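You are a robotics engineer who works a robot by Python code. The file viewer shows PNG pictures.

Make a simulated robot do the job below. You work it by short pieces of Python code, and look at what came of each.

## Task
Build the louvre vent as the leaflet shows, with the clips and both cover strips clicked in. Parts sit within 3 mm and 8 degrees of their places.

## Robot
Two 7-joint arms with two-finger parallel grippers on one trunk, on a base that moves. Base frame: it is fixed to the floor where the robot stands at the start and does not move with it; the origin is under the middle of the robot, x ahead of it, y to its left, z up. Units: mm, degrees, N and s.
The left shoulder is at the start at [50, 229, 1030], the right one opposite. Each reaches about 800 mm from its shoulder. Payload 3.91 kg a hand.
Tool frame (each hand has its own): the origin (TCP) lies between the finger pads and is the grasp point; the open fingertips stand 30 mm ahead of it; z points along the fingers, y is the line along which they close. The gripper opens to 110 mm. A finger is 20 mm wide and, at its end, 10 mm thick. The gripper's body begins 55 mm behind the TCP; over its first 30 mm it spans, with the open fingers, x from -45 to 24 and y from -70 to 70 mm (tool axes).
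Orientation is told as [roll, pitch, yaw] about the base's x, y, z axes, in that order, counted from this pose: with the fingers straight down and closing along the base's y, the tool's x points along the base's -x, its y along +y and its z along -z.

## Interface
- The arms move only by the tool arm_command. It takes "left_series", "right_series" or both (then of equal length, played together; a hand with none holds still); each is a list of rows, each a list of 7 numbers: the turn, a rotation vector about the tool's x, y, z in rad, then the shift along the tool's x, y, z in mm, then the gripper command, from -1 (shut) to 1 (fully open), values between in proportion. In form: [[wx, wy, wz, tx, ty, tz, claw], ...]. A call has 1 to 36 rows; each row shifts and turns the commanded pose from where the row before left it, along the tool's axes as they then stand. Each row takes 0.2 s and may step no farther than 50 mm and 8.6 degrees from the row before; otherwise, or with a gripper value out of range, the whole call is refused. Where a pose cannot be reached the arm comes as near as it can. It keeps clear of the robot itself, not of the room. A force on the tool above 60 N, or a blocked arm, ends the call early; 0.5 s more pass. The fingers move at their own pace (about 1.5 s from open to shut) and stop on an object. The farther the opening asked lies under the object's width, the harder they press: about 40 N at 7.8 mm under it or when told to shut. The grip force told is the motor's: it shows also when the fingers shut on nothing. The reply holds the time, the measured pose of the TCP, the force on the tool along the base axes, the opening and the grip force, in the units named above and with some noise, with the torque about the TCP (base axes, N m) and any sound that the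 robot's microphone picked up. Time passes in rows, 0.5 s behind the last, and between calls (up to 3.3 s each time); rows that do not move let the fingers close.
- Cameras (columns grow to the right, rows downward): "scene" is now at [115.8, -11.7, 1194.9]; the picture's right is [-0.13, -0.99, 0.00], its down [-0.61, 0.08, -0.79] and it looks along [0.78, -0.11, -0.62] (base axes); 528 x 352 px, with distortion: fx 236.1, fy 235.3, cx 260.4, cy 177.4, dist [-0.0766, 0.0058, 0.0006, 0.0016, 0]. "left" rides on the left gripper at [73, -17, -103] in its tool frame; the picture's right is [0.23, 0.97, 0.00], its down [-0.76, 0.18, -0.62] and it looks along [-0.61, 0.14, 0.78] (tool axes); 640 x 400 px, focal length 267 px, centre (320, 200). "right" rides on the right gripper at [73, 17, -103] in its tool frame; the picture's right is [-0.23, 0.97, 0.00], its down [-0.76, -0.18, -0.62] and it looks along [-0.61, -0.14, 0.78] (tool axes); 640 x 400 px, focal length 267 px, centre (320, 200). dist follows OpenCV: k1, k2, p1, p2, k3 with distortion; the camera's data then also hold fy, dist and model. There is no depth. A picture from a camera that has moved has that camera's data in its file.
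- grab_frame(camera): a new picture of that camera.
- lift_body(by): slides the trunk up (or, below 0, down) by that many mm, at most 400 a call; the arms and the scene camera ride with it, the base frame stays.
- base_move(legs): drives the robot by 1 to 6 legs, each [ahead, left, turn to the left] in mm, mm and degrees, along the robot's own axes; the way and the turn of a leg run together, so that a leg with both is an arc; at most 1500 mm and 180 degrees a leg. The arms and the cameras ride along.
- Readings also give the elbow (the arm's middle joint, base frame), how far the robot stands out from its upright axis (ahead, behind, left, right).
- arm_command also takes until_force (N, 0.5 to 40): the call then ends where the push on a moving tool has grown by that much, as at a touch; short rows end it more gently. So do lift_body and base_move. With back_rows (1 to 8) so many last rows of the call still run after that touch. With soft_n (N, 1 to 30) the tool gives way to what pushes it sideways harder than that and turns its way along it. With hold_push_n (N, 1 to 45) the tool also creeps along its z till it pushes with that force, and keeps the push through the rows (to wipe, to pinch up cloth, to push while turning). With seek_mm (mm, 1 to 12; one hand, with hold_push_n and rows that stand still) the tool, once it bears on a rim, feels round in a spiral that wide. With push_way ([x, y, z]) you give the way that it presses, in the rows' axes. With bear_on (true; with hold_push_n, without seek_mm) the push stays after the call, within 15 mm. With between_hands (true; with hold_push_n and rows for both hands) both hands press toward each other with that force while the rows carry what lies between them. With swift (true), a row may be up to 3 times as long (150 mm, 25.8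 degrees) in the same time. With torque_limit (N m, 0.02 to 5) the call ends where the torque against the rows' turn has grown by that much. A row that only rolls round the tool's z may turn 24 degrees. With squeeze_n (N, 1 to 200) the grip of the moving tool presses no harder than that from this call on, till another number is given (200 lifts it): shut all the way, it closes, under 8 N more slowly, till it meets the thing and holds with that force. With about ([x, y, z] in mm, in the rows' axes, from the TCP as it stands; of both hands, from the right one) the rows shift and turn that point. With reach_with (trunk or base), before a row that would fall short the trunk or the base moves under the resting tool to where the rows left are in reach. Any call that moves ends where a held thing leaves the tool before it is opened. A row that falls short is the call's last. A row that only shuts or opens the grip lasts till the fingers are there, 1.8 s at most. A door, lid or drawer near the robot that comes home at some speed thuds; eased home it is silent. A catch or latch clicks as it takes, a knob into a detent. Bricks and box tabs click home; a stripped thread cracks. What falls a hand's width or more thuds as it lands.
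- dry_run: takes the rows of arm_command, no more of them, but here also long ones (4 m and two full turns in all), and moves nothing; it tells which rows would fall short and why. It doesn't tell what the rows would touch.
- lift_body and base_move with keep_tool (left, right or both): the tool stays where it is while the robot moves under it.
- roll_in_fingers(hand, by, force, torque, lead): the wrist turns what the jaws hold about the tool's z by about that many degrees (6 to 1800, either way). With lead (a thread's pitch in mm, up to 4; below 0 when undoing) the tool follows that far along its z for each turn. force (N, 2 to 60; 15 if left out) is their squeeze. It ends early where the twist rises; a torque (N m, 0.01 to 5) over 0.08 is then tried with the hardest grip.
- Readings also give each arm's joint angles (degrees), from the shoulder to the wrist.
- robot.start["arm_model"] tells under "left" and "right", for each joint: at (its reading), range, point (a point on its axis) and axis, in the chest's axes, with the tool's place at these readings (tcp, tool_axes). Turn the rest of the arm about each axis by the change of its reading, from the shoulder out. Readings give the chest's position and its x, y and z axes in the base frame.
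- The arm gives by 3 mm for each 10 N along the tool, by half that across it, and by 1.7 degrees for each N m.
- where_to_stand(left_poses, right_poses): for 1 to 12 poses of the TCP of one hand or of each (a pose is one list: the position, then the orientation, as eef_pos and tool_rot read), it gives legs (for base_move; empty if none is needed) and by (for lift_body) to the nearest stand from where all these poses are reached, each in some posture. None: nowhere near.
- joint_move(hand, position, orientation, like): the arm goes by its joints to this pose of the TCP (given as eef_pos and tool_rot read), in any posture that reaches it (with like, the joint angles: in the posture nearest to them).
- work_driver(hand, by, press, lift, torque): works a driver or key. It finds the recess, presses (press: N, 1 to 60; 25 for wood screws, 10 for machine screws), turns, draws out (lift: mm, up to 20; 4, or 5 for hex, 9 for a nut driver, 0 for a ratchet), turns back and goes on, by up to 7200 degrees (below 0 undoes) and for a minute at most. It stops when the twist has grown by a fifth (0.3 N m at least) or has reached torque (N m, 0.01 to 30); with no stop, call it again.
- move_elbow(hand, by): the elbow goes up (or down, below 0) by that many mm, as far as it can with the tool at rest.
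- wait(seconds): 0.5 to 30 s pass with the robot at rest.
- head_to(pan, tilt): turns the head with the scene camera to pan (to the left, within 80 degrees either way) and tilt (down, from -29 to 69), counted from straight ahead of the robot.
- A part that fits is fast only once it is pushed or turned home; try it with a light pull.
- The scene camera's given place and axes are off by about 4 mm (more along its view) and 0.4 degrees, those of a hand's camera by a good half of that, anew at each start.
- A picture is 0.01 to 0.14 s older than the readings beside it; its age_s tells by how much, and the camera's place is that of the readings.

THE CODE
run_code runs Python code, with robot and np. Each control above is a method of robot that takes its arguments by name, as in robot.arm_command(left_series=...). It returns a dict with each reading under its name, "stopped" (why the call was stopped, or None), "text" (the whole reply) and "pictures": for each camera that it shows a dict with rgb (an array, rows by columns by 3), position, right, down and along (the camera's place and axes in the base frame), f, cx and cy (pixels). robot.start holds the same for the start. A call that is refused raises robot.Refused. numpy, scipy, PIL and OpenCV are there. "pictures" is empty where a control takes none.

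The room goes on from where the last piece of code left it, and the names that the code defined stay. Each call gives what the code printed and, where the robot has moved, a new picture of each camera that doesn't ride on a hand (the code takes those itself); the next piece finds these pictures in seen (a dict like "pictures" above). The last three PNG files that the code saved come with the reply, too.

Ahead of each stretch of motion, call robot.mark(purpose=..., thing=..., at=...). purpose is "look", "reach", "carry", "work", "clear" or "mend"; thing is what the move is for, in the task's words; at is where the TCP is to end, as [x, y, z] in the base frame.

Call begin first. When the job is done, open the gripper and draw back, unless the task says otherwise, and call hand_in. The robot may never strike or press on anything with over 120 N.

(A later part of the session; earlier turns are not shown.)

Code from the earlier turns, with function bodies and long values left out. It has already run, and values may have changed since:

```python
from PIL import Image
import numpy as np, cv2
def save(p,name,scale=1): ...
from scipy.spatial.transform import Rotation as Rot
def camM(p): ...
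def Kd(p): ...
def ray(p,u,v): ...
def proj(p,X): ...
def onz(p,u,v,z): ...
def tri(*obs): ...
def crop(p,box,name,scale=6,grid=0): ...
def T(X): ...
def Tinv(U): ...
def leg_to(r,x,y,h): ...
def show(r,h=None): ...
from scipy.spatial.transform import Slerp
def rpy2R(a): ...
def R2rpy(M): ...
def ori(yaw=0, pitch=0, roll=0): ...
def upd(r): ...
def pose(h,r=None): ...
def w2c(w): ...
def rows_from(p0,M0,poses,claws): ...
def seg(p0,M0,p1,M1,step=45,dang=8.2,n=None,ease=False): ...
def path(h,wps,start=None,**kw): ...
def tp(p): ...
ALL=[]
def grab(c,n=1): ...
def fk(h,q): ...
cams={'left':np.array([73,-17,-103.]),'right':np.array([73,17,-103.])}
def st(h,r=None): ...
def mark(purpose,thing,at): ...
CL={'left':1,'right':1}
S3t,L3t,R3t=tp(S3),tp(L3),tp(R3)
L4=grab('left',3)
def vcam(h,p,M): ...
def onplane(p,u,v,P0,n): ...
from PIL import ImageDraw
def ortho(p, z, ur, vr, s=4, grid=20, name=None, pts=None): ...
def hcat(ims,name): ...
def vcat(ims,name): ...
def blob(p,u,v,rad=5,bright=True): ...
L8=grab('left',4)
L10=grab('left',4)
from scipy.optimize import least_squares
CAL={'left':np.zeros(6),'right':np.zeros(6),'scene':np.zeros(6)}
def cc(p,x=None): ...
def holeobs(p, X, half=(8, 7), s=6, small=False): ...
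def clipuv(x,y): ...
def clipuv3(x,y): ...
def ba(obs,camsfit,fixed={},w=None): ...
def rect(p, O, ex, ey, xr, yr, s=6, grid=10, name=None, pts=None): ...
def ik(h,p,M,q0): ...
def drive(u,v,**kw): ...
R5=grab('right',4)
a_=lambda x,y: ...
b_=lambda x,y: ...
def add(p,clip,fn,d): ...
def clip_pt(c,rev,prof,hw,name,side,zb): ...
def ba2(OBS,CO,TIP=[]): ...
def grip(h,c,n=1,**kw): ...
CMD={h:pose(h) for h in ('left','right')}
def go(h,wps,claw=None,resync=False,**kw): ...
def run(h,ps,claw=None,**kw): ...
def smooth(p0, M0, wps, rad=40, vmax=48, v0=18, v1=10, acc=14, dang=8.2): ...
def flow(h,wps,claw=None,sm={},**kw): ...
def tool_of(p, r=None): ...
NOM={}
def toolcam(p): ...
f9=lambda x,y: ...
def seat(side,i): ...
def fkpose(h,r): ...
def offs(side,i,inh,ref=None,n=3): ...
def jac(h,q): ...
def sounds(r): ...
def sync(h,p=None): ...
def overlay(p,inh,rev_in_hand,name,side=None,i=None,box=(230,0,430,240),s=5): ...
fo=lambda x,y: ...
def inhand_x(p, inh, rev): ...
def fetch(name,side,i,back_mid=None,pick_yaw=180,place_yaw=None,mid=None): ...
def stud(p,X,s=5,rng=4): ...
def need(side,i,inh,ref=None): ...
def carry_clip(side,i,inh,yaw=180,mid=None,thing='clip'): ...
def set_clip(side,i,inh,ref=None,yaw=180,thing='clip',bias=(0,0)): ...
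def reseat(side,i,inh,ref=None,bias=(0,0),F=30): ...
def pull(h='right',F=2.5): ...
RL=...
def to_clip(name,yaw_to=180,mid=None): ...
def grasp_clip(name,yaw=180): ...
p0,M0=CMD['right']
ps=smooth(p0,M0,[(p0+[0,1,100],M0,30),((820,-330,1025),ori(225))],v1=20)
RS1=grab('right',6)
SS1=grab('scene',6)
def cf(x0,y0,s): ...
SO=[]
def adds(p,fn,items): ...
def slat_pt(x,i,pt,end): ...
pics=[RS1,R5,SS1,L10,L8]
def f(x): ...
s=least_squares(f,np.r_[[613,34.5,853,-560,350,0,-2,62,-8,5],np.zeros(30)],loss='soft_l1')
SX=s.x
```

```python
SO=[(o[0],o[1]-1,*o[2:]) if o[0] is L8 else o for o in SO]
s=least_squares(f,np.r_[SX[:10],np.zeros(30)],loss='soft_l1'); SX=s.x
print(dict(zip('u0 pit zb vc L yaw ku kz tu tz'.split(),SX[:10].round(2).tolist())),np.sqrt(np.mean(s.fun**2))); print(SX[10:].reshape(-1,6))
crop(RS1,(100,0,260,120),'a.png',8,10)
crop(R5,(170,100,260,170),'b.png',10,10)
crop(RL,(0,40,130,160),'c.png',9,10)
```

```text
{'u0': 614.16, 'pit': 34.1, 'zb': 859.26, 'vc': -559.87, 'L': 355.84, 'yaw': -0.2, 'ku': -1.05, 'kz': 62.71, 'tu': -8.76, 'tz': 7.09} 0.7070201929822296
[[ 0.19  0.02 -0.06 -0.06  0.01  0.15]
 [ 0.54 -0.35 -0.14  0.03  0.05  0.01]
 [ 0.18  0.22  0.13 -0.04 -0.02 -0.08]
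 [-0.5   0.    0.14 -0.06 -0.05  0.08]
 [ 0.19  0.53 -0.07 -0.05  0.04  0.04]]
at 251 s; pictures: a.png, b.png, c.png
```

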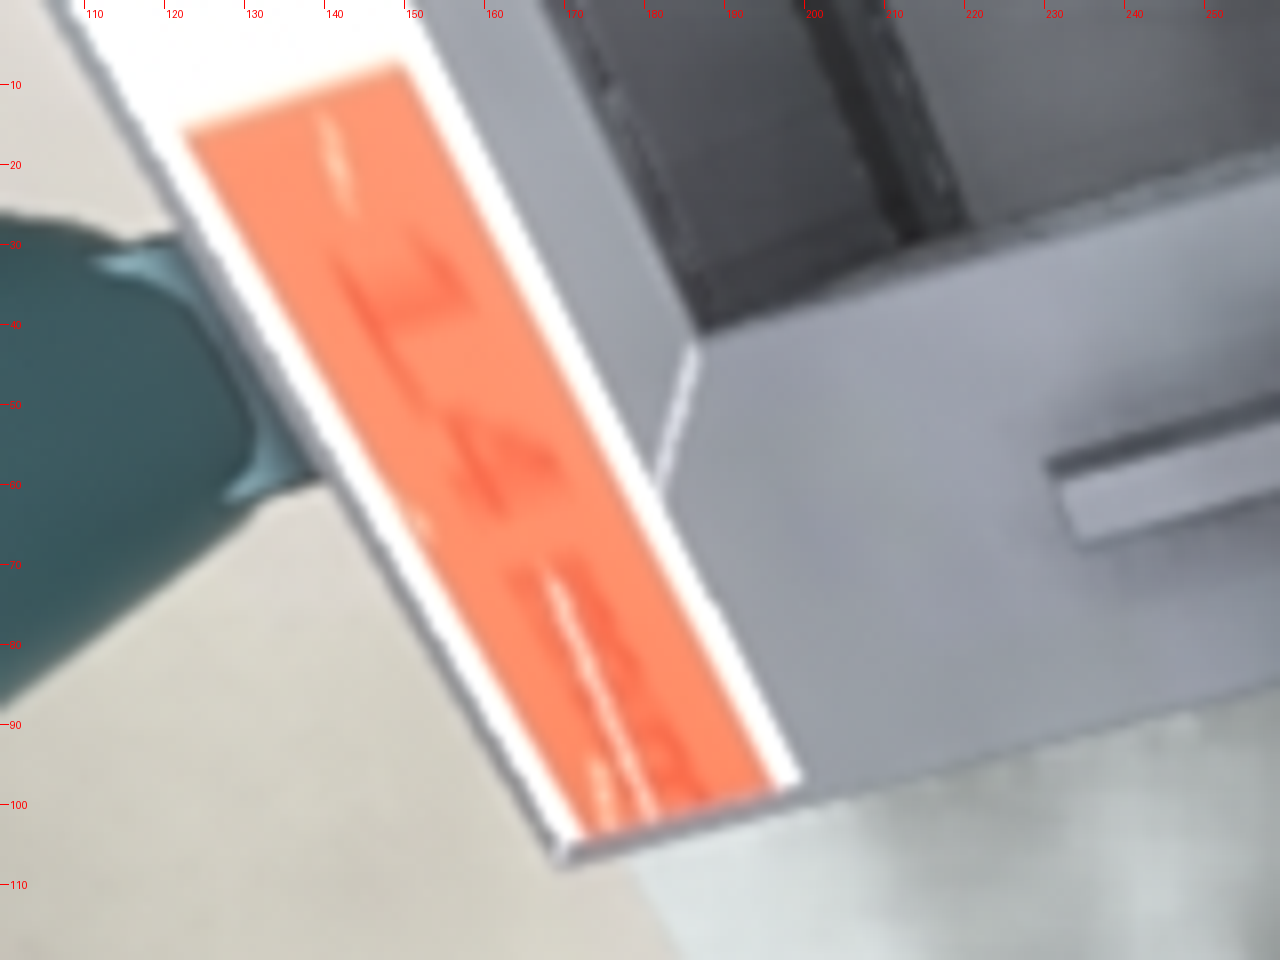

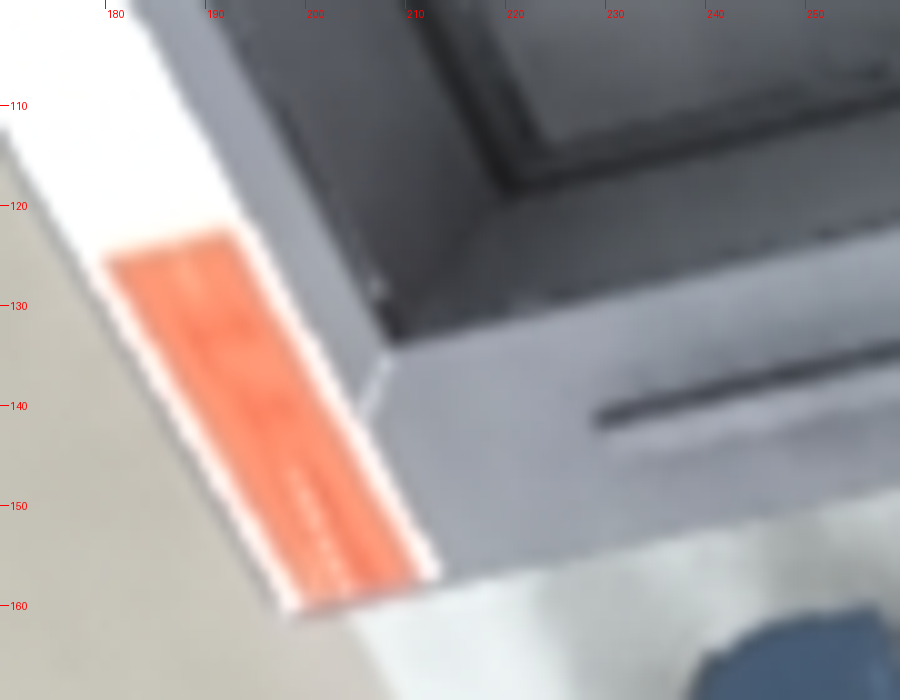

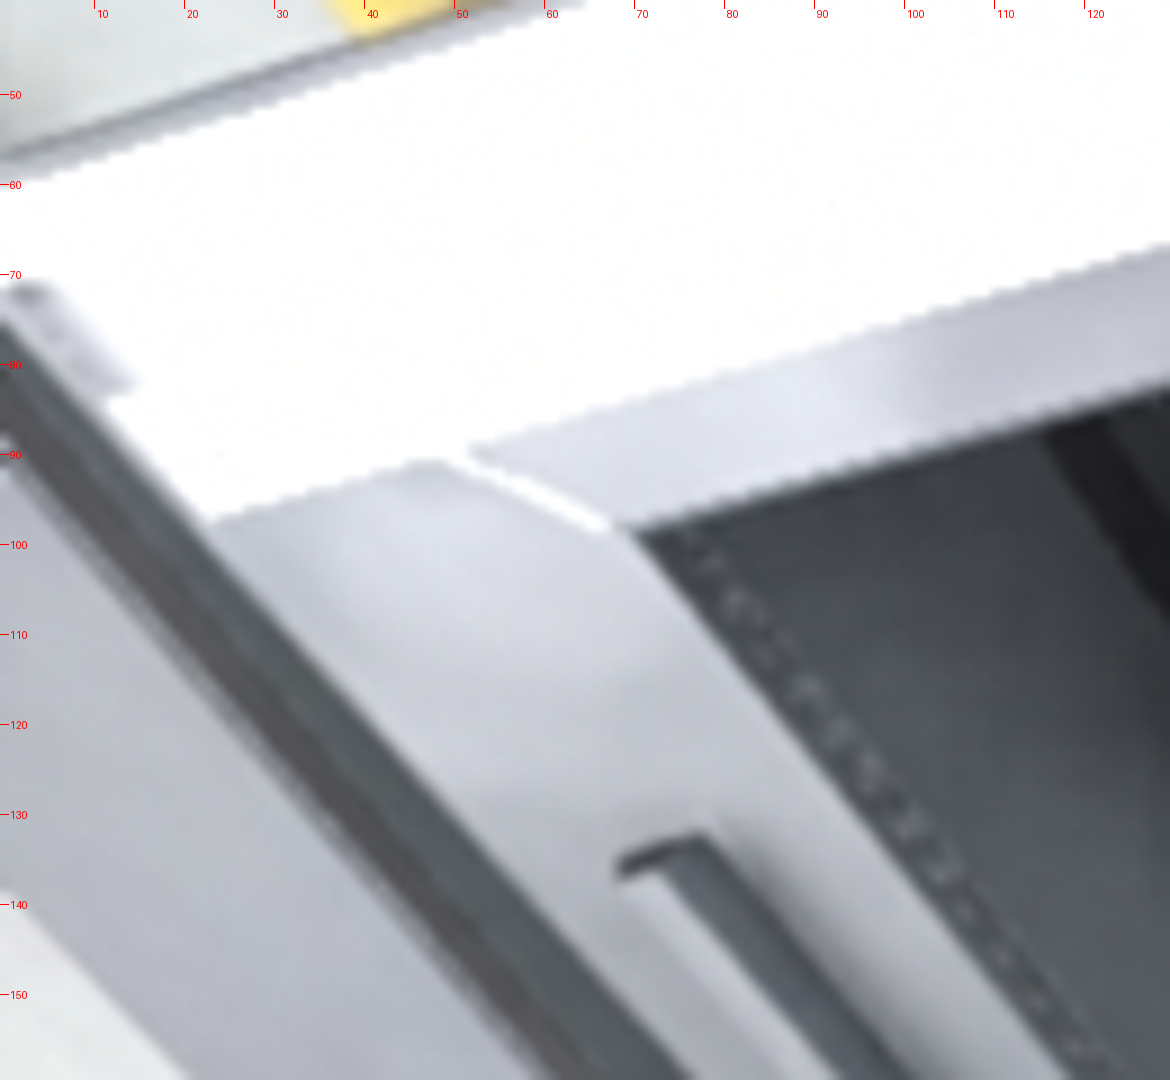

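```python
def find(pos,cam='right'):
    c=[p for p in ALL if p['cam']==cam]; return min(c,key=lambda p:np.linalg.norm(tool_of(p)[0]-pos))
PL5=find([861.44,30.19,941.9]);PR5=find([863.7,-266.3,943.44])
f1=cf(100,0,8);f2=cf(170,100,10);f3=cf(0,40,9);g22=cf(0,0,2.2);g2=cf(0,0,2)
print('NR inner',tri((cc(RS1),*f1(700,338)),(cc(R5),*f2(397,348)),(cc(L4),*g2(780,476))))
print('NR outer',tri((cc(RS1),*f1(562,870)),(cc(R5),*f2(293,622))))
print('FL inner',tri((cc(RL),*f3(632,530)),(cc(PL5),*fo(10,747)),(cc(L3t),*g2(762,367))))
print('FR inner',tri((cc(L8),*g22(944,98)),(cc(R5),*g22(1172,130)),(cc(PR5),*fo(783,615))))
print('FR outer',tri((cc(L8),*g22(1076,17)),(cc(R5),*g22(1226,183))))
print('NL inner',onz(cc(L10),*g22(830,272),941),'outer',onz(cc(L10),*g22(753,265),941))
for z in (940,942,944): print(z,onz(cc(RS1),*f1(700,338),z),onz(cc(PL5),*fo(10,747),z),onz(cc(PR5),*fo(783,615),z),onz(cc(RL),*f3(632,530),z))
print('rib R near top',tri((cc(RS1),*f1(1062,482)),(cc(R5),*f2(600,433))),'base',onz(cc(RS1),*f1(1045,460),941))
print('rib L far base',onz(cc(RL),*f3(706,829),941),[onz(cc(RL),*f3(662,872),z) for z in (945,947,949)],[onz(cc(RL),*f3(618,884),z) for z in (945,947,949)])
```

```text
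NR inner (array([ 552.26, -295.16,  945.37]), [1.2, 1.6, 2.6])
NR outer (array([ 519.75, -324.96,  942.3 ]), [0.2, 0.2])
FL inner (array([891.35,  62.1 , 940.84]), [2.8, 1.8, 4.5])
FR inner (array([ 890.87, -296.39,  941.48]), [1.3, 0.5, 1.8])
FR outer (array([ 920.82, -325.71,  941.31]), [0.0, 0.0])
NL inner [552.12  63.33 941.  ] outer [522.21  94.55 941.  ]
940 [ 548.6  -295.04  940.  ] [891.11  64.41 940.  ] [ 889.4  -298.36  940.  ] [892.11  66.57 940.  ]
942 [ 549.51 -294.97  942.  ] [891.97  63.45 942.  ] [ 890.33 -298.05  942.  ] [892.31  64.63 942.  ]
944 [ 550.42 -294.89  944.  ] [892.83  62.49 944.  ] [ 891.25 -297.74  944.  ] [892.5   62.68 944.  ]
rib R near top (array([ 571.39, -307.68,  948.93]), [0.5, 0.5]) base [ 568.63 -307.27  941.  ]
rib L far base [871.72  78.26 941.  ] [array([870.39,  80.14, 945.  ]), array([870.84,  77.99, 947.  ]), array([871.29,  75.83, 949.  ])] [array([870.34,  84.25, 945.  ]), array([870.79,  82.05, 947.  ]), array([871.24,  79.84, 949.  ])]
at 251 s; pictures: none, as the robot has not moved
```

```python
def vcam(h,p,M):
    N=NOM[h]; q=dict(position=np.array(p)+M@N[1],f=266.9,cx=320,cy=200,cam=h)
    q['right'],q['down'],q['along']=N[0]@M.T
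    return cc(q)
ptsv=np.array([[u,v,z] for u,z in [(560,950),(592,913),(690,950),(820,950),(852,913),(880,900)] for v in (31,65)],float)
for cam,yw,rl,pt in [((700,70,1115),90,-20,0),((700,70,1115),77,-20,0),((700,70,1115),103,-20,0),((690,70,1125),103,-22,0),((710,70,1125),103,-22,-8),((680,70,1125),103,-22,8)]:
    M=ori(yw,pt,rl); q=np.array(cam)-M@cams['left']
    tips=[q+M@np.array([10,y,30]) for y in (-69,69)]
    print(cam,yw,rl,pt,q.round(),np.round(tips).tolist()); print('   ',proj(vcam('left',q,M),ptsv).round().astype(int).tolist())
```

```text
(700, 70, 1115) 90 -20 0 [683. 103. 993.] [[752.0, 84.0, 968.0], [614.0, 84.0, 968.0]]
    [[526, 91], [503, 145], [448, 84], [432, 130], [324, 35], [311, 99], [63, -38], [68, 40], [54, -22], [59, 41], [22, -26], [28, 34]]
(700, 70, 1115) 77 -20 0 [700. 105. 993.] [[765.0, 71.0, 973.0], [630.0, 100.0, 962.0]]
    [[567, 33], [550, 99], [473, 48], [464, 101], [333, 31], [332, 97], [95, 29], [110, 96], [91, 45], [104, 99], [67, 49], [80, 99]]
(700, 70, 1115) 103 -20 0 [667.  98. 995.] [[736.0, 93.0, 965.0], [602.0, 64.0, 976.0]]
    [[484, 133], [458, 177], [421, 111], [400, 151], [315, 36], [291, 96], [36, -124], [25, -35], [22, -111], [14, -38], [-20, -128], [-26, -56]]
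(690, 70, 1125) 103 -22 0 [ 657.   94. 1004.] [[726.0, 88.0, 974.0], [592.0, 59.0, 986.0]]
    [[458, 134], [435, 176], [400, 114], [381, 152], [293, 42], [272, 98], [29, -104], [17, -24], [16, -92], [7, -26], [-24, -108], [-31, -43]]
(710, 70, 1125) 103 -22 -8 [ 663.   96. 1009.] [[728.0, 87.0, 971.0], [594.0, 65.0, 1000.0]]
    [[442, 120], [422, 161], [386, 102], [369, 140], [286, 38], [267, 95], [-18, -121], [-23, -27], [-45, -114], [-47, -35], [-102, -136], [-101, -56]]
(680, 70, 1125) 103 -22 8 [ 662.   92. 1001.] [[735.0, 90.0, 980.0], [601.0, 55.0, 974.0]]
    [[484, 153], [456, 196], [423, 131], [401, 168], [315, 55], [291, 108], [94, -74], [77, -8], [87, -62], [73, -7], [59, -74], [46, -21]]
at 251 s; pictures: none, as the robot has not moved
```

```python
def resample(p0,M0,ps,n):
    Pp=np.array([p0]+[q for q,_ in ps]); sl=Slerp(np.arange(len(Pp)),Rot.from_matrix([M0]+[M for _,M in ps]))
    ts=np.arange(1,n+1)*len(ps)/n
    return [(np.array([np.interp(t,np.arange(len(Pp)),Pp[:,j]) for j in range(3)]),sl(min(t,len(ps))).as_matrix()) for t in ts]
def both(psl,psr,cl,cr,still=2,**kw):
    n=max(len(psl),len(psr)); out={}
    for h,ps,c in (('left',psl,cl),('right',psr,cr)):
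        ps=resample(*CMD[h],ps,n); ps+=[ps[-1]]*still
        cs=[c(q) for q,_ in ps] if callable(c) else [c]*len(ps)
        out[h]=(ps,rows_from(*CMD[h],ps,cs),cs)
    r=upd(robot.arm_command(left_series=out['left'][1],right_series=out['right'][1],**kw))
    for h in out:
        CL[h]=out[h][2][-1]; CMD[h]=pose(h) if r['stopped'] else out[h][0][-1]
        print('   err',h,pose(h)[0]-CMD[h][0])
    return r
ML=ori(78,0,-18); qL=np.array((695,76,1120))-ML@cams['left']
print(qL,[(qL+ML@np.array([10,y,30])).round() for y in (-40,40)],proj(vcam('left',qL,ML),ptsv).round().astype(int).tolist())
DG=18.   # finger tips this far below the slat's bend
def rack(i):
    k=slat_pt(SX,i,'k','L')/2+slat_pt(SX,i,'k','R')/2; M=ori(270-0.2,1.3)
    return k-M@np.array([0,5.3,30-DG]),M
g,MS=rack(0); print(g,MS)
psl=smooth(*CMD['left'],[((620,190,1090),ori(146,-8,-12)),(qL,ML)])
psr=smooth(*CMD['right'],[(g+[0,0,75],MS,50),(g+[0,0,42],MS)])
d=robot.dry_run(left_series=rows_from(*CMD['left'],psl,[0]*len(psl))); print(d['text'])
mark('reach','slat',g)
r=both(psl,psr,w2c(56),w2c(22)); st('left'); st('right')
LV=grab('left',4); save(LV,'a.png',2.2)
p=grab('right',4); save(p,'b.png',2.2); RS2=p
```

```text
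[693.55 115.44 998.88] [array([731.,  89., 976.]), array([652., 105., 971.])] [[557, 15], [538, 82], [465, 30], [455, 84], [323, 8], [322, 76], [83, 1], [99, 71], [80, 19], [94, 75], [55, 23], [69, 76]]
[ 522.29 -559.56  933.85] [[ 0.    1.    0.02]
 [ 1.   -0.    0.  ]
 [ 0.    0.02 -1.  ]]
every row is in reach
   err left [-1.72 -1.76 -2.48]
   err right [ 0.22  0.05 -1.25]
left t 255.1 pos [691.83 113.68 996.4 ] rpy [-4.  17.7 77.2] F [ 0.07  0.5  -0.1 ] tq [-0.01, 0.03, 0.0] w 56.6 gf 0.0 q [90.0, 49.5, -90.0, 78.3, -74.0, 81.3, -74.5] stop None
    left joints allow a turn about the tool's z of: [100.0, -250.0]
    right joints allow a turn about the tool's z of: [230.0, -110.0]
right t 255.1 pos [ 522.5  -559.51  974.6 ] rpy [  1.1   0.2 -90.2] F [-0.7  -0.49  0.1 ] tq [-0.03, 0.01, 0.03] w 22.0 gf 0.0 q [99.8, 84.8, -102.8, 114.0, -91.0, 85.8, -60.8] stop None
    left joints allow a turn about the tool's z of: [100.0, -250.0]
    right joints allow a turn about the tool's z of: [230.0, -110.0]
at 255 s; pictures: scene, a.png, b.png
```

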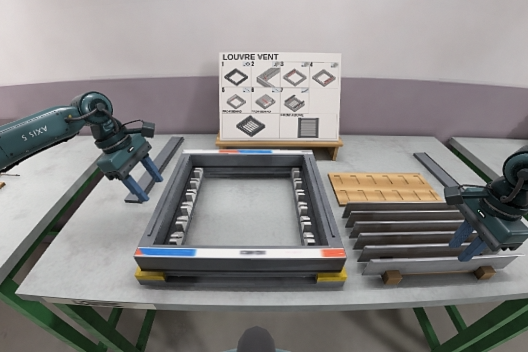

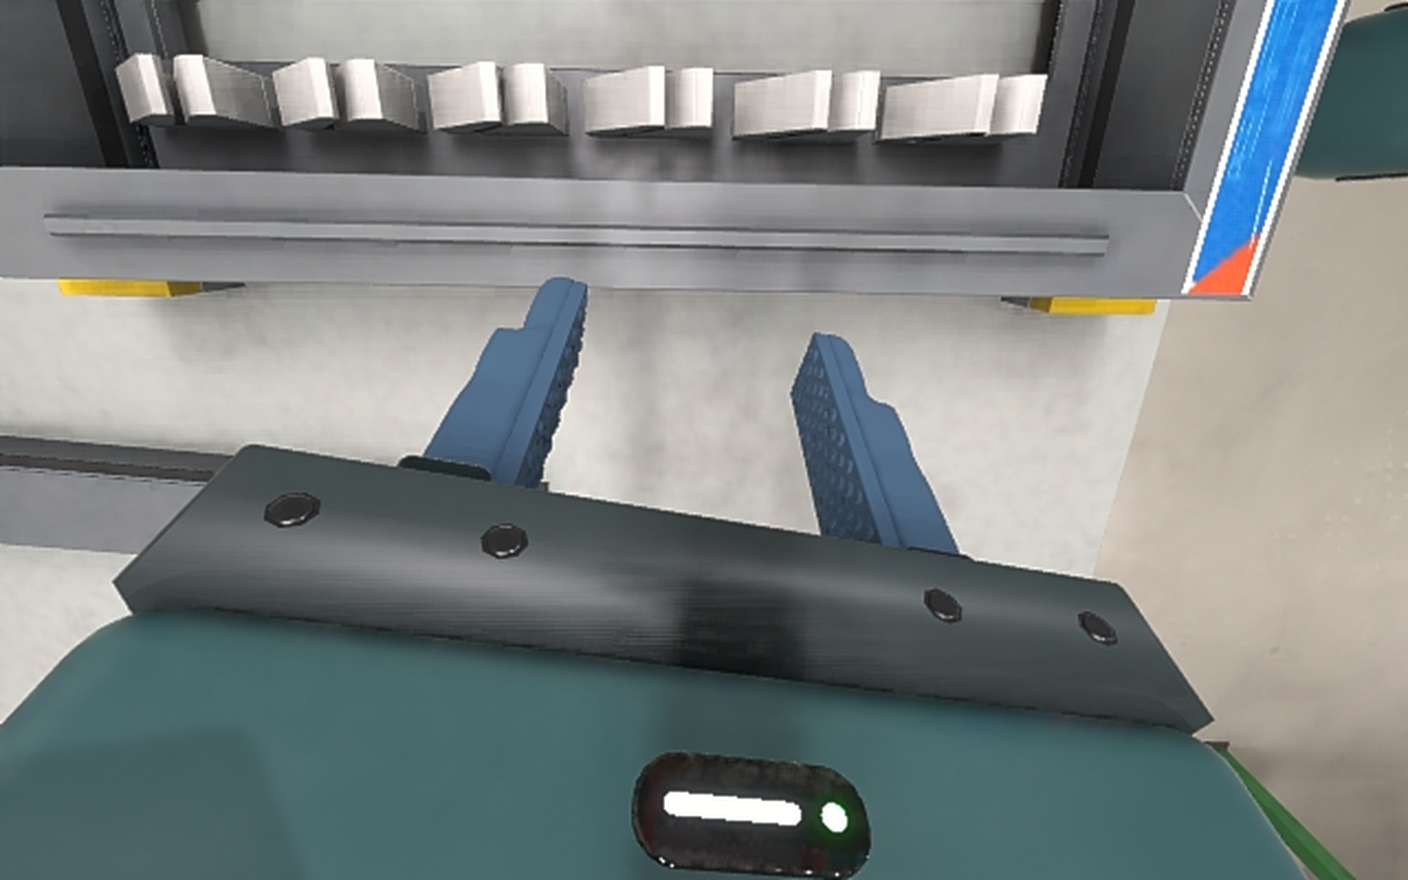

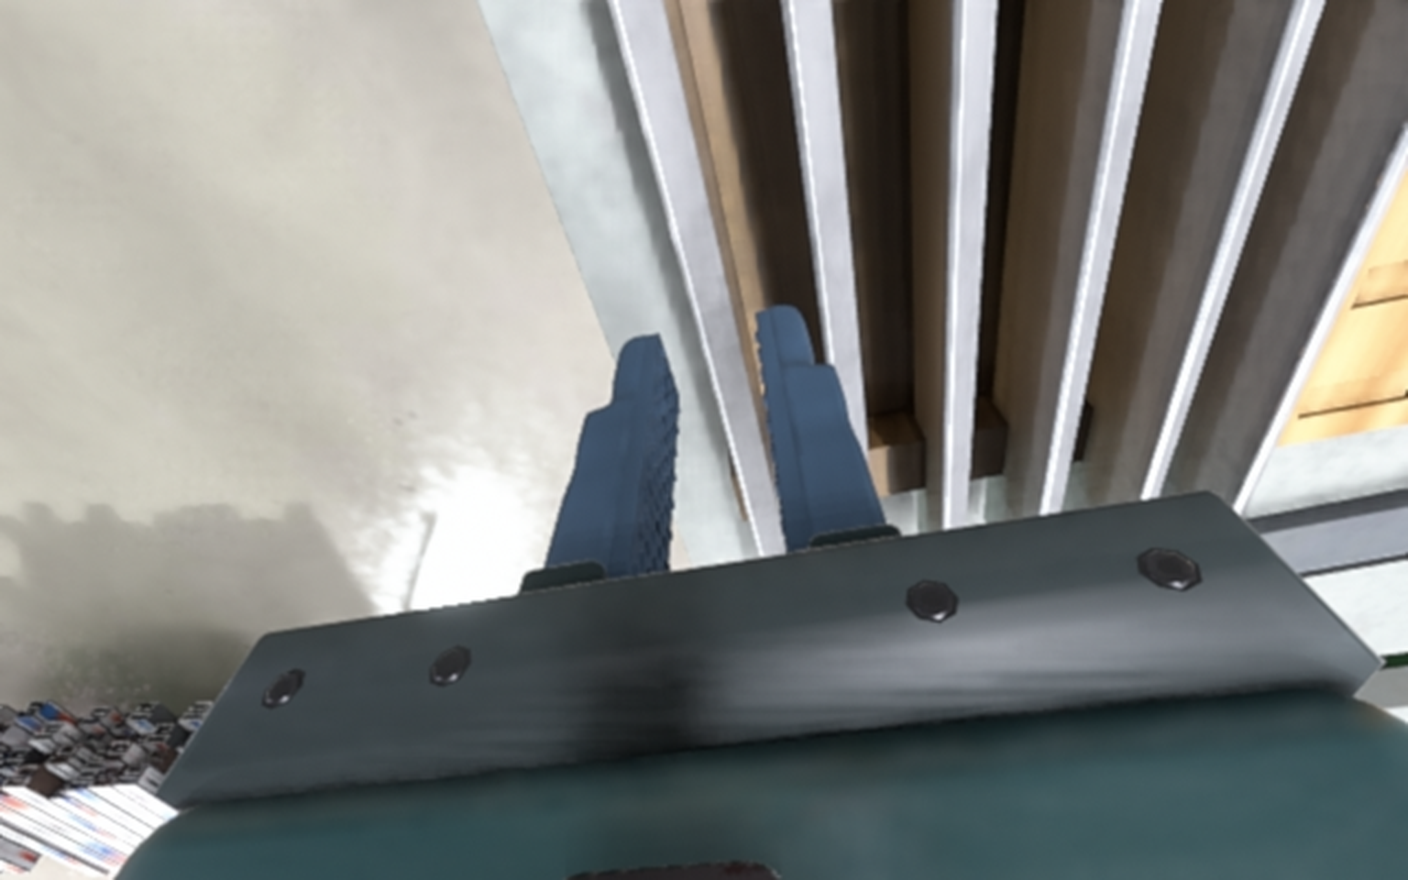

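```python
def lines_overlay(p,segs,name,box=(200,0,440,260),s=4,cam=None):
    c=cam or cc(p); im=Image.fromarray(p['rgb']).crop(box); im=im.resize((int(im.width*s),int(im.height*s)),Image.BICUBIC); d=ImageDraw.Draw(im)
    for (A,B,col) in segs:
        for t in np.linspace(0,1,25):
            u,v=proj(c,np.array(A)*(1-t)+np.array(B)*t)[0]; a,b=(u+.5-box[0])*s,(v+.5-box[1])*s; d.ellipse([a-1.5,b-1.5,a+1.5,b+1.5],fill=col)
    if name: im.save(name)
    return im
lines_overlay(RS2,[(slat_pt(SX,i,k,'L'),slat_pt(SX,i,k,'R'),c) for i in (0,1,2) for k,c in (('k','red'),('t','lime'),('b','cyan'))],'a.png',box=(240,0,480,260))
print(tool_of(RS2)[0])
pts=[seat('L',i)+[dx,dy,0] for i in range(6) for dx in (-22.1,-6.9) for dy in (-8.1,8.1)]
ortho(cc(LV),913.3,(540,900),(15,75),4,10,'b.png',pts=pts)
im=Image.open('b.png').rotate(-90,expand=True); im.save('b.png')
```

```text
[ 520.88 -559.52  975.66]
at 255 s; pictures: a.png, b.png
```

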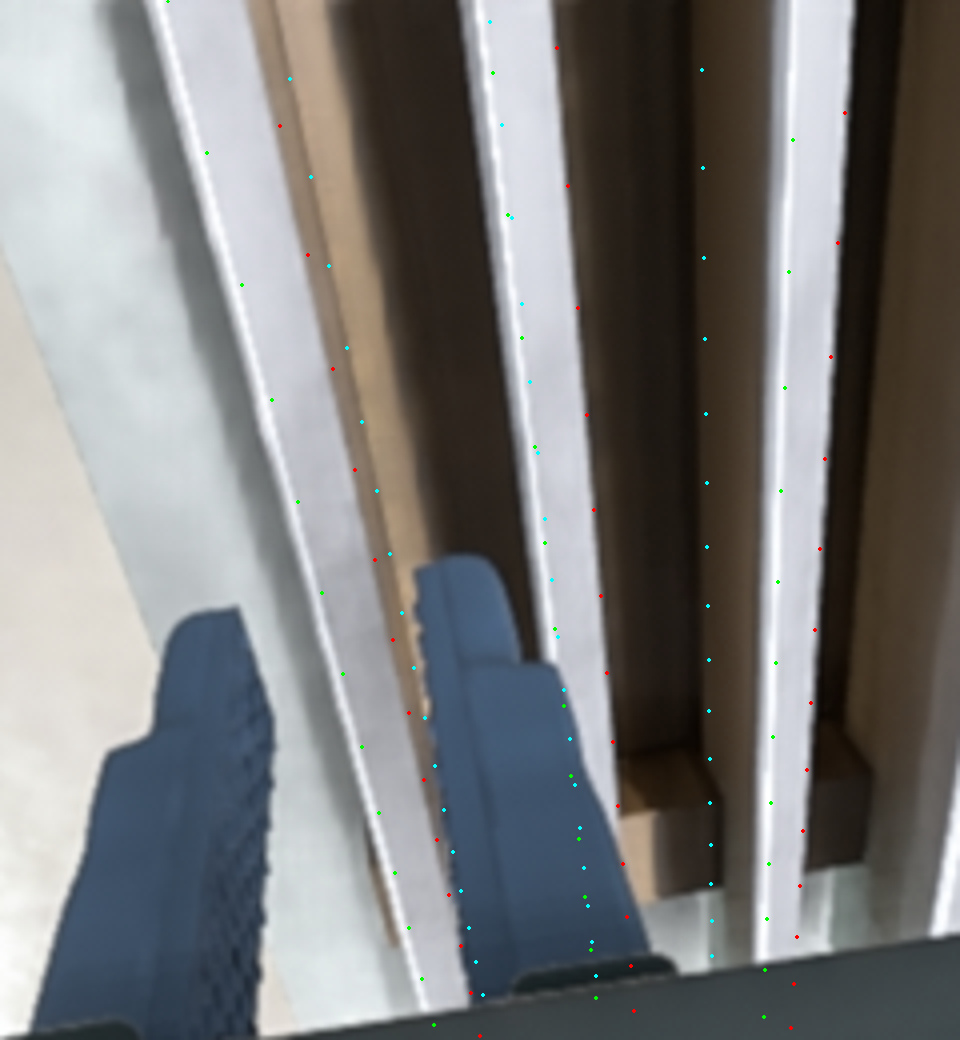

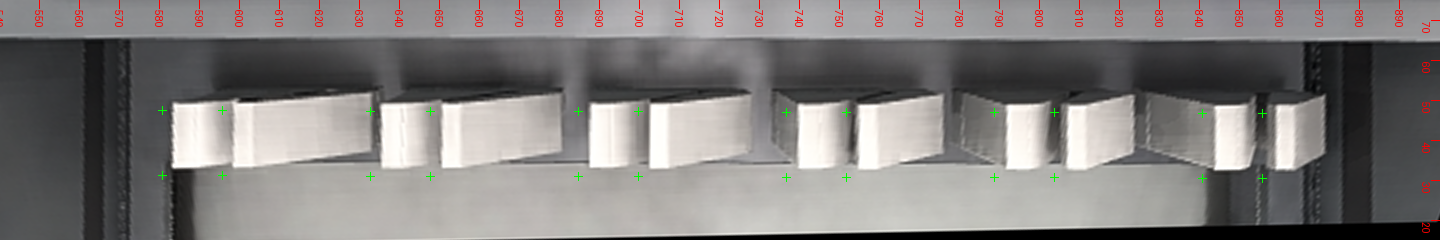

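```python
p0,M0=CMD['right']; e=pose('right')[0]-p0
t=g+[0.3,0,0.5]
r=run('right',[(p0+(t-p0)*s_,M0) for s_ in (.35,.7,.92,1,1)],until_force=6); st('right')
p=grab('right',3); RS3=p; print(tool_of(p)[0])
if not r['stopped']:
    r=grip('right',-1); st('right')
    RS4=grab('right',3)
    hcat([lines_overlay(q,[(slat_pt(SX,i,k,'L'),slat_pt(SX,i,k,'R'),c) for i in (0,1) for k,c in (('k','red'),('t','lime'),('b','cyan'))],None,box=(230,0,410,260)) for q in (RS3,RS4)],'a.png')
```

```text
err [-0.32 -0.93 -2.45] [0.2 0.2 0. ]
right t 257.2 pos [ 522.26 -560.48  931.9 ] rpy [  1.1   0.2 -90.2] F [ 0.51  0.24 -0.4 ] tq [0.0, 0.0, -0.01] w 22.0 gf 0.1 q [94.6, 84.0, -105.3, 113.1, -94.3, 78.9, -60.5] stop None
    right joints allow a turn about the tool's z of: [230.0, -110.0]
[ 521.58 -559.42  933.32]
right t 258.0 pos [ 524.76 -560.62  933.9 ] rpy [  1.7   0.1 -90.1] F [ 3.1   0.07 -0.7 ] tq [0.02, -0.2, -0.02] w 9.1 gf 39.7 q [94.7, 84.0, -105.2, 113.1, -94.5, 78.6, -60.5] stop None
    right joints allow a turn about the tool's z of: [230.0, -110.0]
at 258 s; pictures: scene, a.png
```

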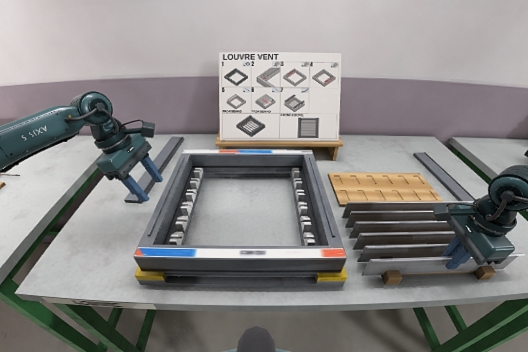

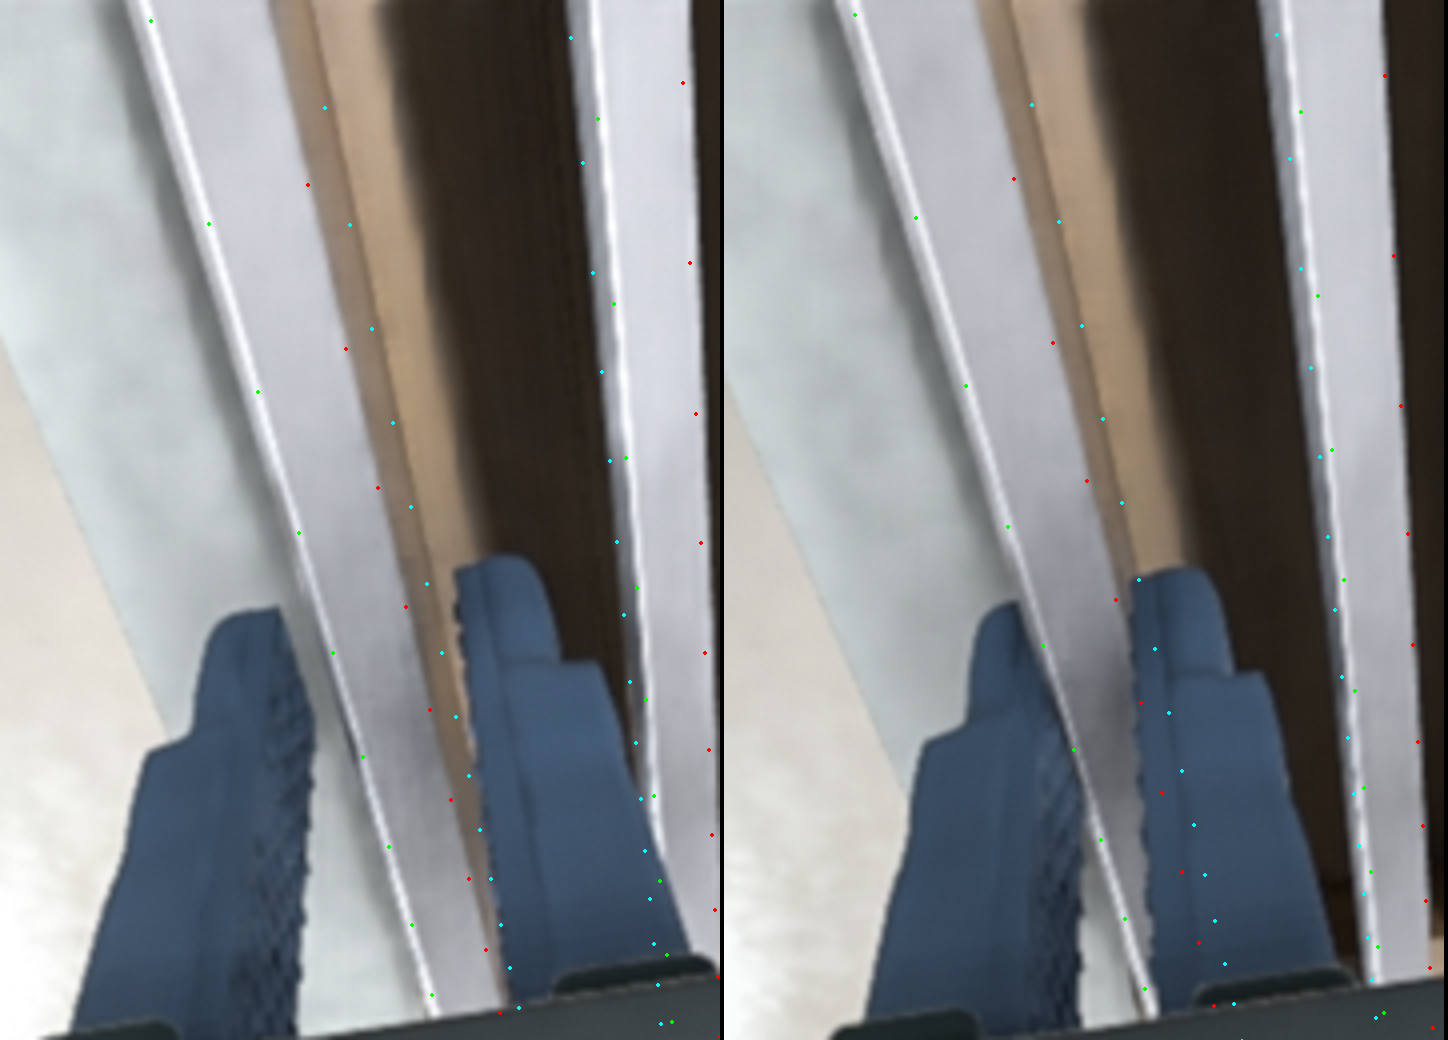

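```python
p0,M0=CMD['right']
mark('carry','slat',[535,-115,985])
r=run('right',[(p0+[1.5,0,z],M0) for z in (6,16,30,48,66,80,88,90,90)]); st('right')
RS5=grab('right',3); crop(RS5,(230,0,410,260),'a.png',4,10)
SS2=grab('scene',3)
r=upd(robot.wait(seconds=1)); st('right')
RS6=grab('right',3); crop(RS6,(230,0,410,260),'b.png',4,10)
```

```text
err [ 1.74  0.14 -0.25] [0.1 0.1 0. ]
right t 260.0 pos [ 525.83 -559.41 1024.1 ] rpy [  1.2   0.1 -90.2] F [ 0.7   0.18 -1.9 ] tq [-0.01, 0.0, 0.02] w 7.3 gf 39.8 q [101.9, 84.0, -95.6, 113.0, -87.0, 94.1, -60.9] stop None
    right joints allow a turn about the tool's z of: [230.0, -110.0]
right t 261.0 pos [ 525.98 -559.57 1024.2 ] rpy [  1.2   0.1 -90.2] F [ 0.04  0.41 -1.2 ] tq [0.0, 0.0, -0.01] w 7.2 gf 40.0 q [101.9, 84.0, -95.6, 113.0, -87.0, 94.1, -60.9] stop None
at 261 s; pictures: scene, a.png, b.png
```

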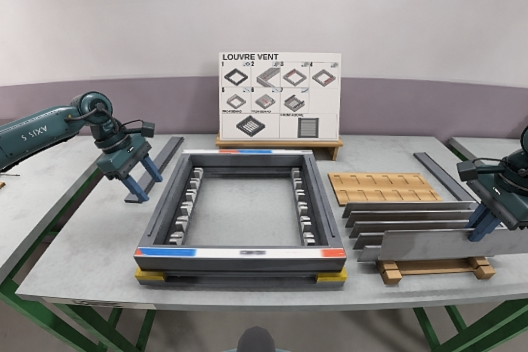

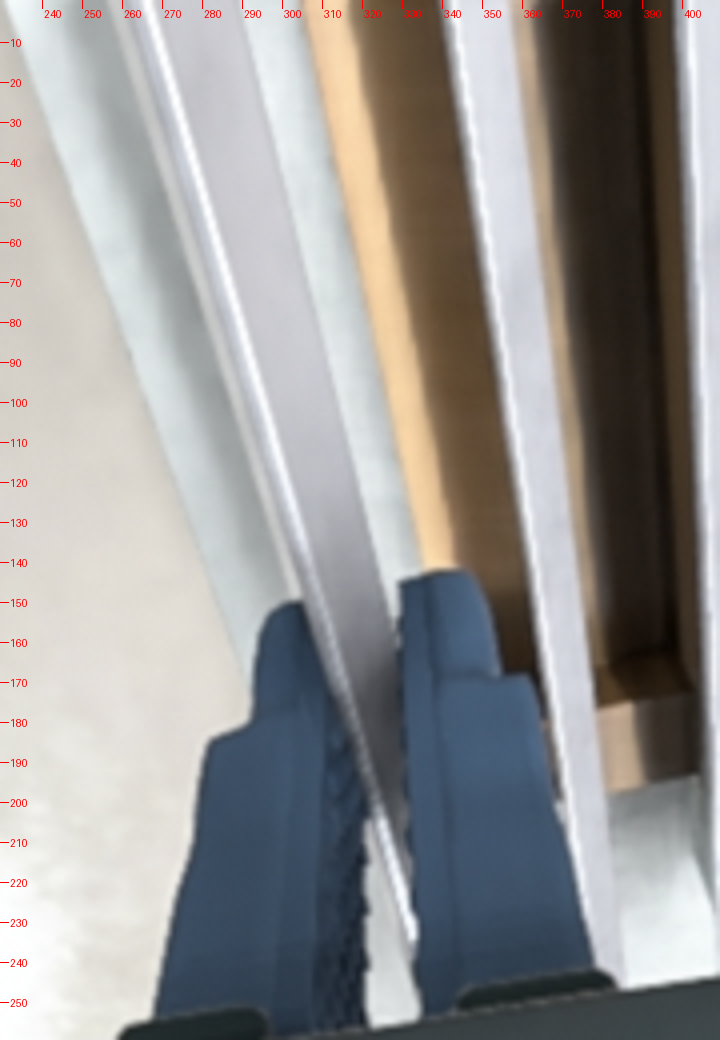

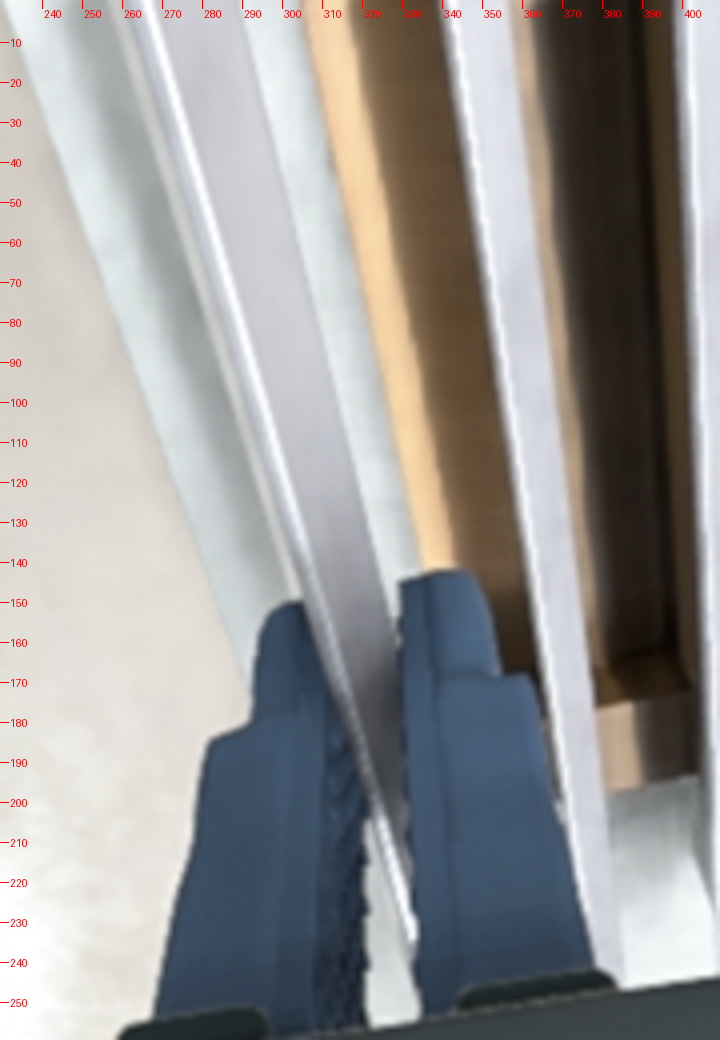

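```python
tc=toolcam(RS6); fr=cf(230,0,4)
for n,xy,z in [('bot',(119,0),71),('bot',(186,220),71),('bot',(240,400),71),('bot',(283,555),71),('kink',(240,0),11.5),('kink',(340,380),11.5),('kink',(390,580),11.5),('tip',(148,0),2),('tip',(258,400),2),('tip',(365,780),2)]:
    print(n,onz(tc,*fr(*xy),z))
def geo(th_,D,w=7.2):
    t=np.radians(th_); k=np.array([w/2+.4,30-D]); ax=np.array([-np.sin(t),np.cos(t)]); nn=np.array([-np.cos(t),-np.sin(t)])
    B=k+62.7*ax+1.0*nn
    near=[(-w/2,30),(-w/2-10.5,30),(-w/2-10.5,0),(-w/2-14,0),(-w/2-14,-57),(-55,-57),(-55,-115)]
    return B,near
def place2d(B,pts,al,th_,Bw):
    ph=np.radians(al+th_); d=np.array([np.sin(ph),-np.cos(ph)]); y=np.array([np.cos(ph),np.sin(ph)])
    return np.array([Bw+(p[0]-B[0])*y+(p[1]-B[1])*d for p in pts])
def dens(P): return np.concatenate([np.linspace(a,b,30) for a,b in zip(P[:-1],P[1:])])
def boxdist(P,u0,u1,z1):
    du=np.maximum(np.maximum(u0-P[:,0],P[:,0]-u1),0); dz=P[:,1]-z1
    d=np.where(dz>0,np.hypot(du,dz),np.where(du>0,du,np.maximum(dz,-np.minimum(P[:,0]-u0,u1-P[:,0]))))
    return d.min()
def slotpt(i,e):   # centre line of the slot, e mm past the throat
    return np.array([603.2+52*i-6.5+e*np.sin(np.radians(40)),878.3+28.5-e*np.cos(np.radians(40))])
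def clear2d(i,al,e,th_,D,w=7.2):
    B,near=geo(th_,D,w); P=dens(place2d(B,near,al,th_,slotpt(i,e)))
    c=boxdist(P,520.5,550.5,941.5)
    for j in range(i):
        b=slotpt(j,26); k=b+62.7*np.array([-np.sin(np.radians(40)),np.cos(np.radians(40))])+[.8,.6]
        c=min(c,boxdist(P,k[0]-11,k[0],k[1]))
    return c
for i,th_,D in [(0,17,18.5),(1,17,18.5),(2,17,18.5),(1,12,30),(2,12,30),(1,23,10),(2,23,10)]:
    print(i,th_,D)
    for al in (22,26,30,33,36,38,40): print('  ',al,[round(clear2d(i,al,e,th_,D),1) for e in (-7,0,3,6,9,12,15,18,22,26)])
```

```text
64(-0.3), np.float64(-1.7), np.float64(-2.3), np.float64(-2.9), np.float64(-4.8), np.float64(-7.0), np.float64(-7.2), np.float64(-8.1), np.float64(-8.8), np.float64(-9.6)]
1 17 18.5
   22 [np.float64(38.6), np.float64(37.8), np.float64(37.6), np.float64(35.3), np.float64(33.0), np.float64(30.7), np.float64(28.4), np.float64(26.1), np.float64(23.1), np.float64(20.3)]
   26 [np.float64(33.7), np.float64(32.0), np.float64(29.7), np.float64(27.4), np.float64(25.1), np.float64(22.8), np.float64(20.5), np.float64(18.2), np.float64(15.1), np.float64(12.0)]
   30 [np.float64(28.8), np.float64(23.7), np.float64(21.4), np.float64(19.1), np.float64(16.8), np.float64(14.5), np.float64(12.2), np.float64(9.9), np.float64(6.8), np.float64(3.7)]
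   33 [np.float64(22.6), np.float64(17.3), np.float64(15.0), np.float64(12.7), np.float64(10.4), np.float64(8.1), np.float64(5.8), np.float64(3.5), np.float64(0.4), np.float64(-2.7)]
   36 [np.float64(16.3), np.float64(10.7), np.float64(8.4), np.float64(6.1), np.float64(3.8), np.float64(1.5), np.float64(-0.8), np.float64(-3.1), np.float64(-6.1), np.float64(-9.2)]
   38 [np.float64(12.3), np.float64(6.3), np.float64(4.0), np.float64(1.7), np.float64(-0.6), np.float64(-2.9), np.float64(-5.2), np.float64(-7.5), np.float64(-10.6), np.float64(-12.9)]
   40 [np.float64(9.0), np.float64(2.0), np.float64(-0.5), np.float64(-2.8), np.float64(-4.9), np.float64(-6.8), np.float64(-8.7), np.float64(-10.9), np.float64(-13.9), np.float64(-14.2)]
2 17 18.5
   22 [np.float64(38.6), np.float64(37.8), np.float64(37.8), np.float64(37.8), np.float64(37.9), np.float64(38.0), np.float64(38.0), np.float64(35.1), np.float64(31.3), np.float64(27.5)]
   26 [np.float64(33.7), np.float64(32.8), np.float64(32.6), np.float64(32.5), np.float64(32.3), np.float64(32.2), np.float64(32.0), np.float64(30.8), np.float64(26.8), np.float64(22.8)]
   30 [np.float64(28.8), np.float64(27.7), np.float64(27.3), np.float64(26.9), np.float64(25.6), np.float64(24.6), np.float64(24.0), np.float64(23.6), np.float64(23.1), np.float64(20.0)]
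   33 [np.float64(25.1), np.float64(23.5), np.float64(21.5), np.float64(19.9), np.float64(18.6), np.float64(17.7), np.float64(17.2), np.float64(16.7), np.float64(16.0), np.float64(15.3)]
   36 [np.float64(21.4), np.float64(16.7), np.float64(14.6), np.float64(12.9), np.float64(11.7), np.float64(11.0), np.float64(10.3), np.float64(9.6), np.float64(8.7), np.float64(7.8)]
   38 [np.float64(17.6), np.float64(12.3), np.float64(10.0), np.float64(8.2), np.float64(7.2), np.float64(6.4), np.float64(5.6), np.float64(4.9), np.float64(3.8), np.float64(2.9)]
   40 [np.float64(13.1), np.float64(7.8), np.float64(5.5), np.float64(3.5), np.float64(2.7), np.float64(1.9), np.float64(0.9), np.float64(0.5), np.float64(-0.4), np.float64(-1.2)]
1 12 30
   22 [np.float64(37.7), np.float64(38.1), np.float64(35.8), np.float64(33.5), np.float64(31.2), np.float64(29.0), np.float64(27.0), np.float64(25.1), np.float64(23.0), np.float64(21.5)]
   26 [np.float64(33.4), np.float64(30.7), np.float64(28.4), np.float64(26.1), np.float64(23.8), np.float64(21.5), np.float64(19.2), np.float64(17.0), np.float64(14.4), np.float64(12.7)]
   30 [np.float64(28.3), np.float64(23.0), np.float64(20.7), np.float64(18.4), np.float64(16.1), np.float64(13.8), np.float64(11.5), np.float64(9.2), np.float64(6.1), np.float64(3.9)]
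   33 [np.float64(22.4), np.float64(17.0), np.float64(14.7), np.float64(12.4), np.float64(10.1), np.float64(7.8), np.float64(5.5), np.float64(3.2), np.float64(0.2), np.float64(-1.5)]
   36 [np.float64(16.3), np.float64(10.9), np.float64(8.6), np.float64(6.3), np.float64(4.0), np.float64(1.7), np.float64(-0.6), np.float64(-2.9), np.float64(-5.5), np.float64(-5.9)]
   38 [np.float64(12.1), np.float64(6.8), np.float64(4.5), np.float64(2.2), np.float64(-0.1), np.float64(-2.4), np.float64(-4.7), np.float64(-7.0), np.float64(-8.6), np.float64(-9.1)]
   40 [np.float64(7.9), np.float64(2.6), np.float64(0.3), np.float64(-2.0), np.float64(-4.3), np.float64(-6.6), np.float64(-8.9), np.float64(-11.0), np.float64(-11.6), np.float64(-12.2)]
2 12 30
   22 [np.float64(37.7), np.float64(38.4), np.float64(38.7), np.float64(39.0), np.float64(39.0), np.float64(36.2), np.float64(33.5), np.float64(30.9), np.float64(27.4), np.float64(24.2)]
   26 [np.float64(33.4), np.float64(33.7), np.float64(33.8), np.float64(33.9), np.float64(34.0), np.float64(31.1), np.float64(28.2), np.float64(25.3), np.float64(21.5), np.float64(17.7)]
   30 [np.float64(29.0), np.float64(28.8), np.float64(28.7), np.float64(28.6), np.float64(28.5), np.float64(27.4), np.float64(24.4), np.float64(21.4), np.float64(17.4), np.float64(13.4)]
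   33 [np.float64(25.6), np.float64(25.0), np.float64(24.7), np.float64(23.9), np.float64(23.6), np.float64(23.3), np.float64(22.2), np.float64(19.2), np.float64(15.2), np.float64(11.3)]
   36 [np.float64(22.1), np.float64(19.1), np.float64(18.2), np.float64(17.7), np.float64(17.3), np.float64(16.9), np.float64(16.4), np.float64(16.0), np.float64(13.4), np.float64(9.4)]
   38 [np.float64(18.3), np.float64(14.7), np.float64(14.0), np.float64(13.5), np.float64(13.0), np.float64(12.5), np.float64(11.9), np.float64(11.4), np.float64(10.7), np.float64(8.4)]
   40 [np.float64(14.0), np.float64(10.5), np.float64(9.8), np.float64(9.2), np.float64(8.6), np.float64(8.0), np.float64(7.3), np.float64(6.8), np.float64(6.0), np.float64(5.1)]
1 23 10
   22 [np.float64(38.6), np.float64(36.5), np.float64(34.2), np.float64(31.9), np.float64(29.6), np.float64(27.3), np.float64(25.0), np.float64(22.7), np.float64(19.7), np.float64(16.6)]
   26 [np.float64(33.4), np.float64(28.1), np.float64(25.8), np.float64(23.5), np.float64(21.2), np.float64(18.9), np.float64(16.6), np.float64(14.3), np.float64(11.2), np.float64(8.2)]
   30 [np.float64(25.0), np.float64(19.3), np.float64(17.0), np.float64(14.7), np.float64(12.4), np.float64(10.1), np.float64(7.8), np.float64(5.5), np.float64(2.5), np.float64(-0.6)]
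   33 [np.float64(19.1), np.float64(12.7), np.float64(10.3), np.float64(8.0), np.float64(5.7), np.float64(3.4), np.float64(1.1), np.float64(-1.2), np.float64(-4.3), np.float64(-7.3)]
   36 [np.float64(14.1), np.float64(7.1), np.float64(4.1), np.float64(1.2), np.float64(-1.2), np.float64(-3.5), np.float64(-5.4), np.float64(-7.3), np.float64(-10.0), np.float64(-13.1)]
   38 [np.float64(11.9), np.float64(5.4), np.float64(2.6), np.float64(-0.2), np.float64(-2.1), np.float64(-4.0), np.float64(-6.0), np.float64(-8.2), np.float64(-11.1), np.float64(-13.6)]
   40 [np.float64(10.8), np.float64(4.3), np.float64(1.6), np.float64(-0.6), np.float64(-2.6), np.float64(-4.8), np.float64(-7.0), np.float64(-8.9), np.float64(-11.5), np.float64(-14.4)]
2 23 10
   22 [np.float64(38.6), np.float64(36.6), np.float64(36.2), np.float64(35.9), np.float64(35.6), np.float64(35.4), np.float64(35.1), np.float64(34.8), np.float64(31.8), np.float64(27.8)]
   26 [np.float64(33.5), np.float64(31.3), np.float64(30.8), np.float64(30.3), np.float64(28.7), np.float64(27.2), np.float64(26.1), np.float64(25.2), np.float64(24.5), np.float64(23.9)]
   30 [np.float64(28.4), np.float64(25.3), np.float64(23.0), np.float64(20.9), np.float64(19.1), np.float64(17.6), np.float64(16.5), np.float64(15.7), np.float64(14.8), np.float64(14.0)]
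   33 [np.float64(23.6), np.float64(18.6), np.float64(16.3), np.float64(14.0), np.float64(11.9), np.float64(10.3), np.float64(9.4), np.float64(8.6), np.float64(7.5), np.float64(6.4)]
   36 [np.float64(16.3), np.float64(11.7), np.float64(9.4), np.float64(7.1), np.float64(4.8), np.float64(3.2), np.float64(2.3), np.float64(1.3), np.float64(-0.0), np.float64(-0.9)]
   38 [np.float64(11.4), np.float64(7.0), np.float64(4.7), np.float64(2.4), np.float64(0.1), np.float64(-1.0), np.float64(-1.5), np.float64(-2.4), np.float64(-3.3), np.float64(-4.3)]
   40 [np.float64(6.5), np.float64(2.3), np.float64(0.0), np.float64(-2.2), np.float64(-3.6), np.float64(-4.1), np.float64(-5.4), np.float64(-5.5), np.float64(-4.7), np.float64(-5.3)]
at 261 s; pictures: none, as the robot has not moved
```

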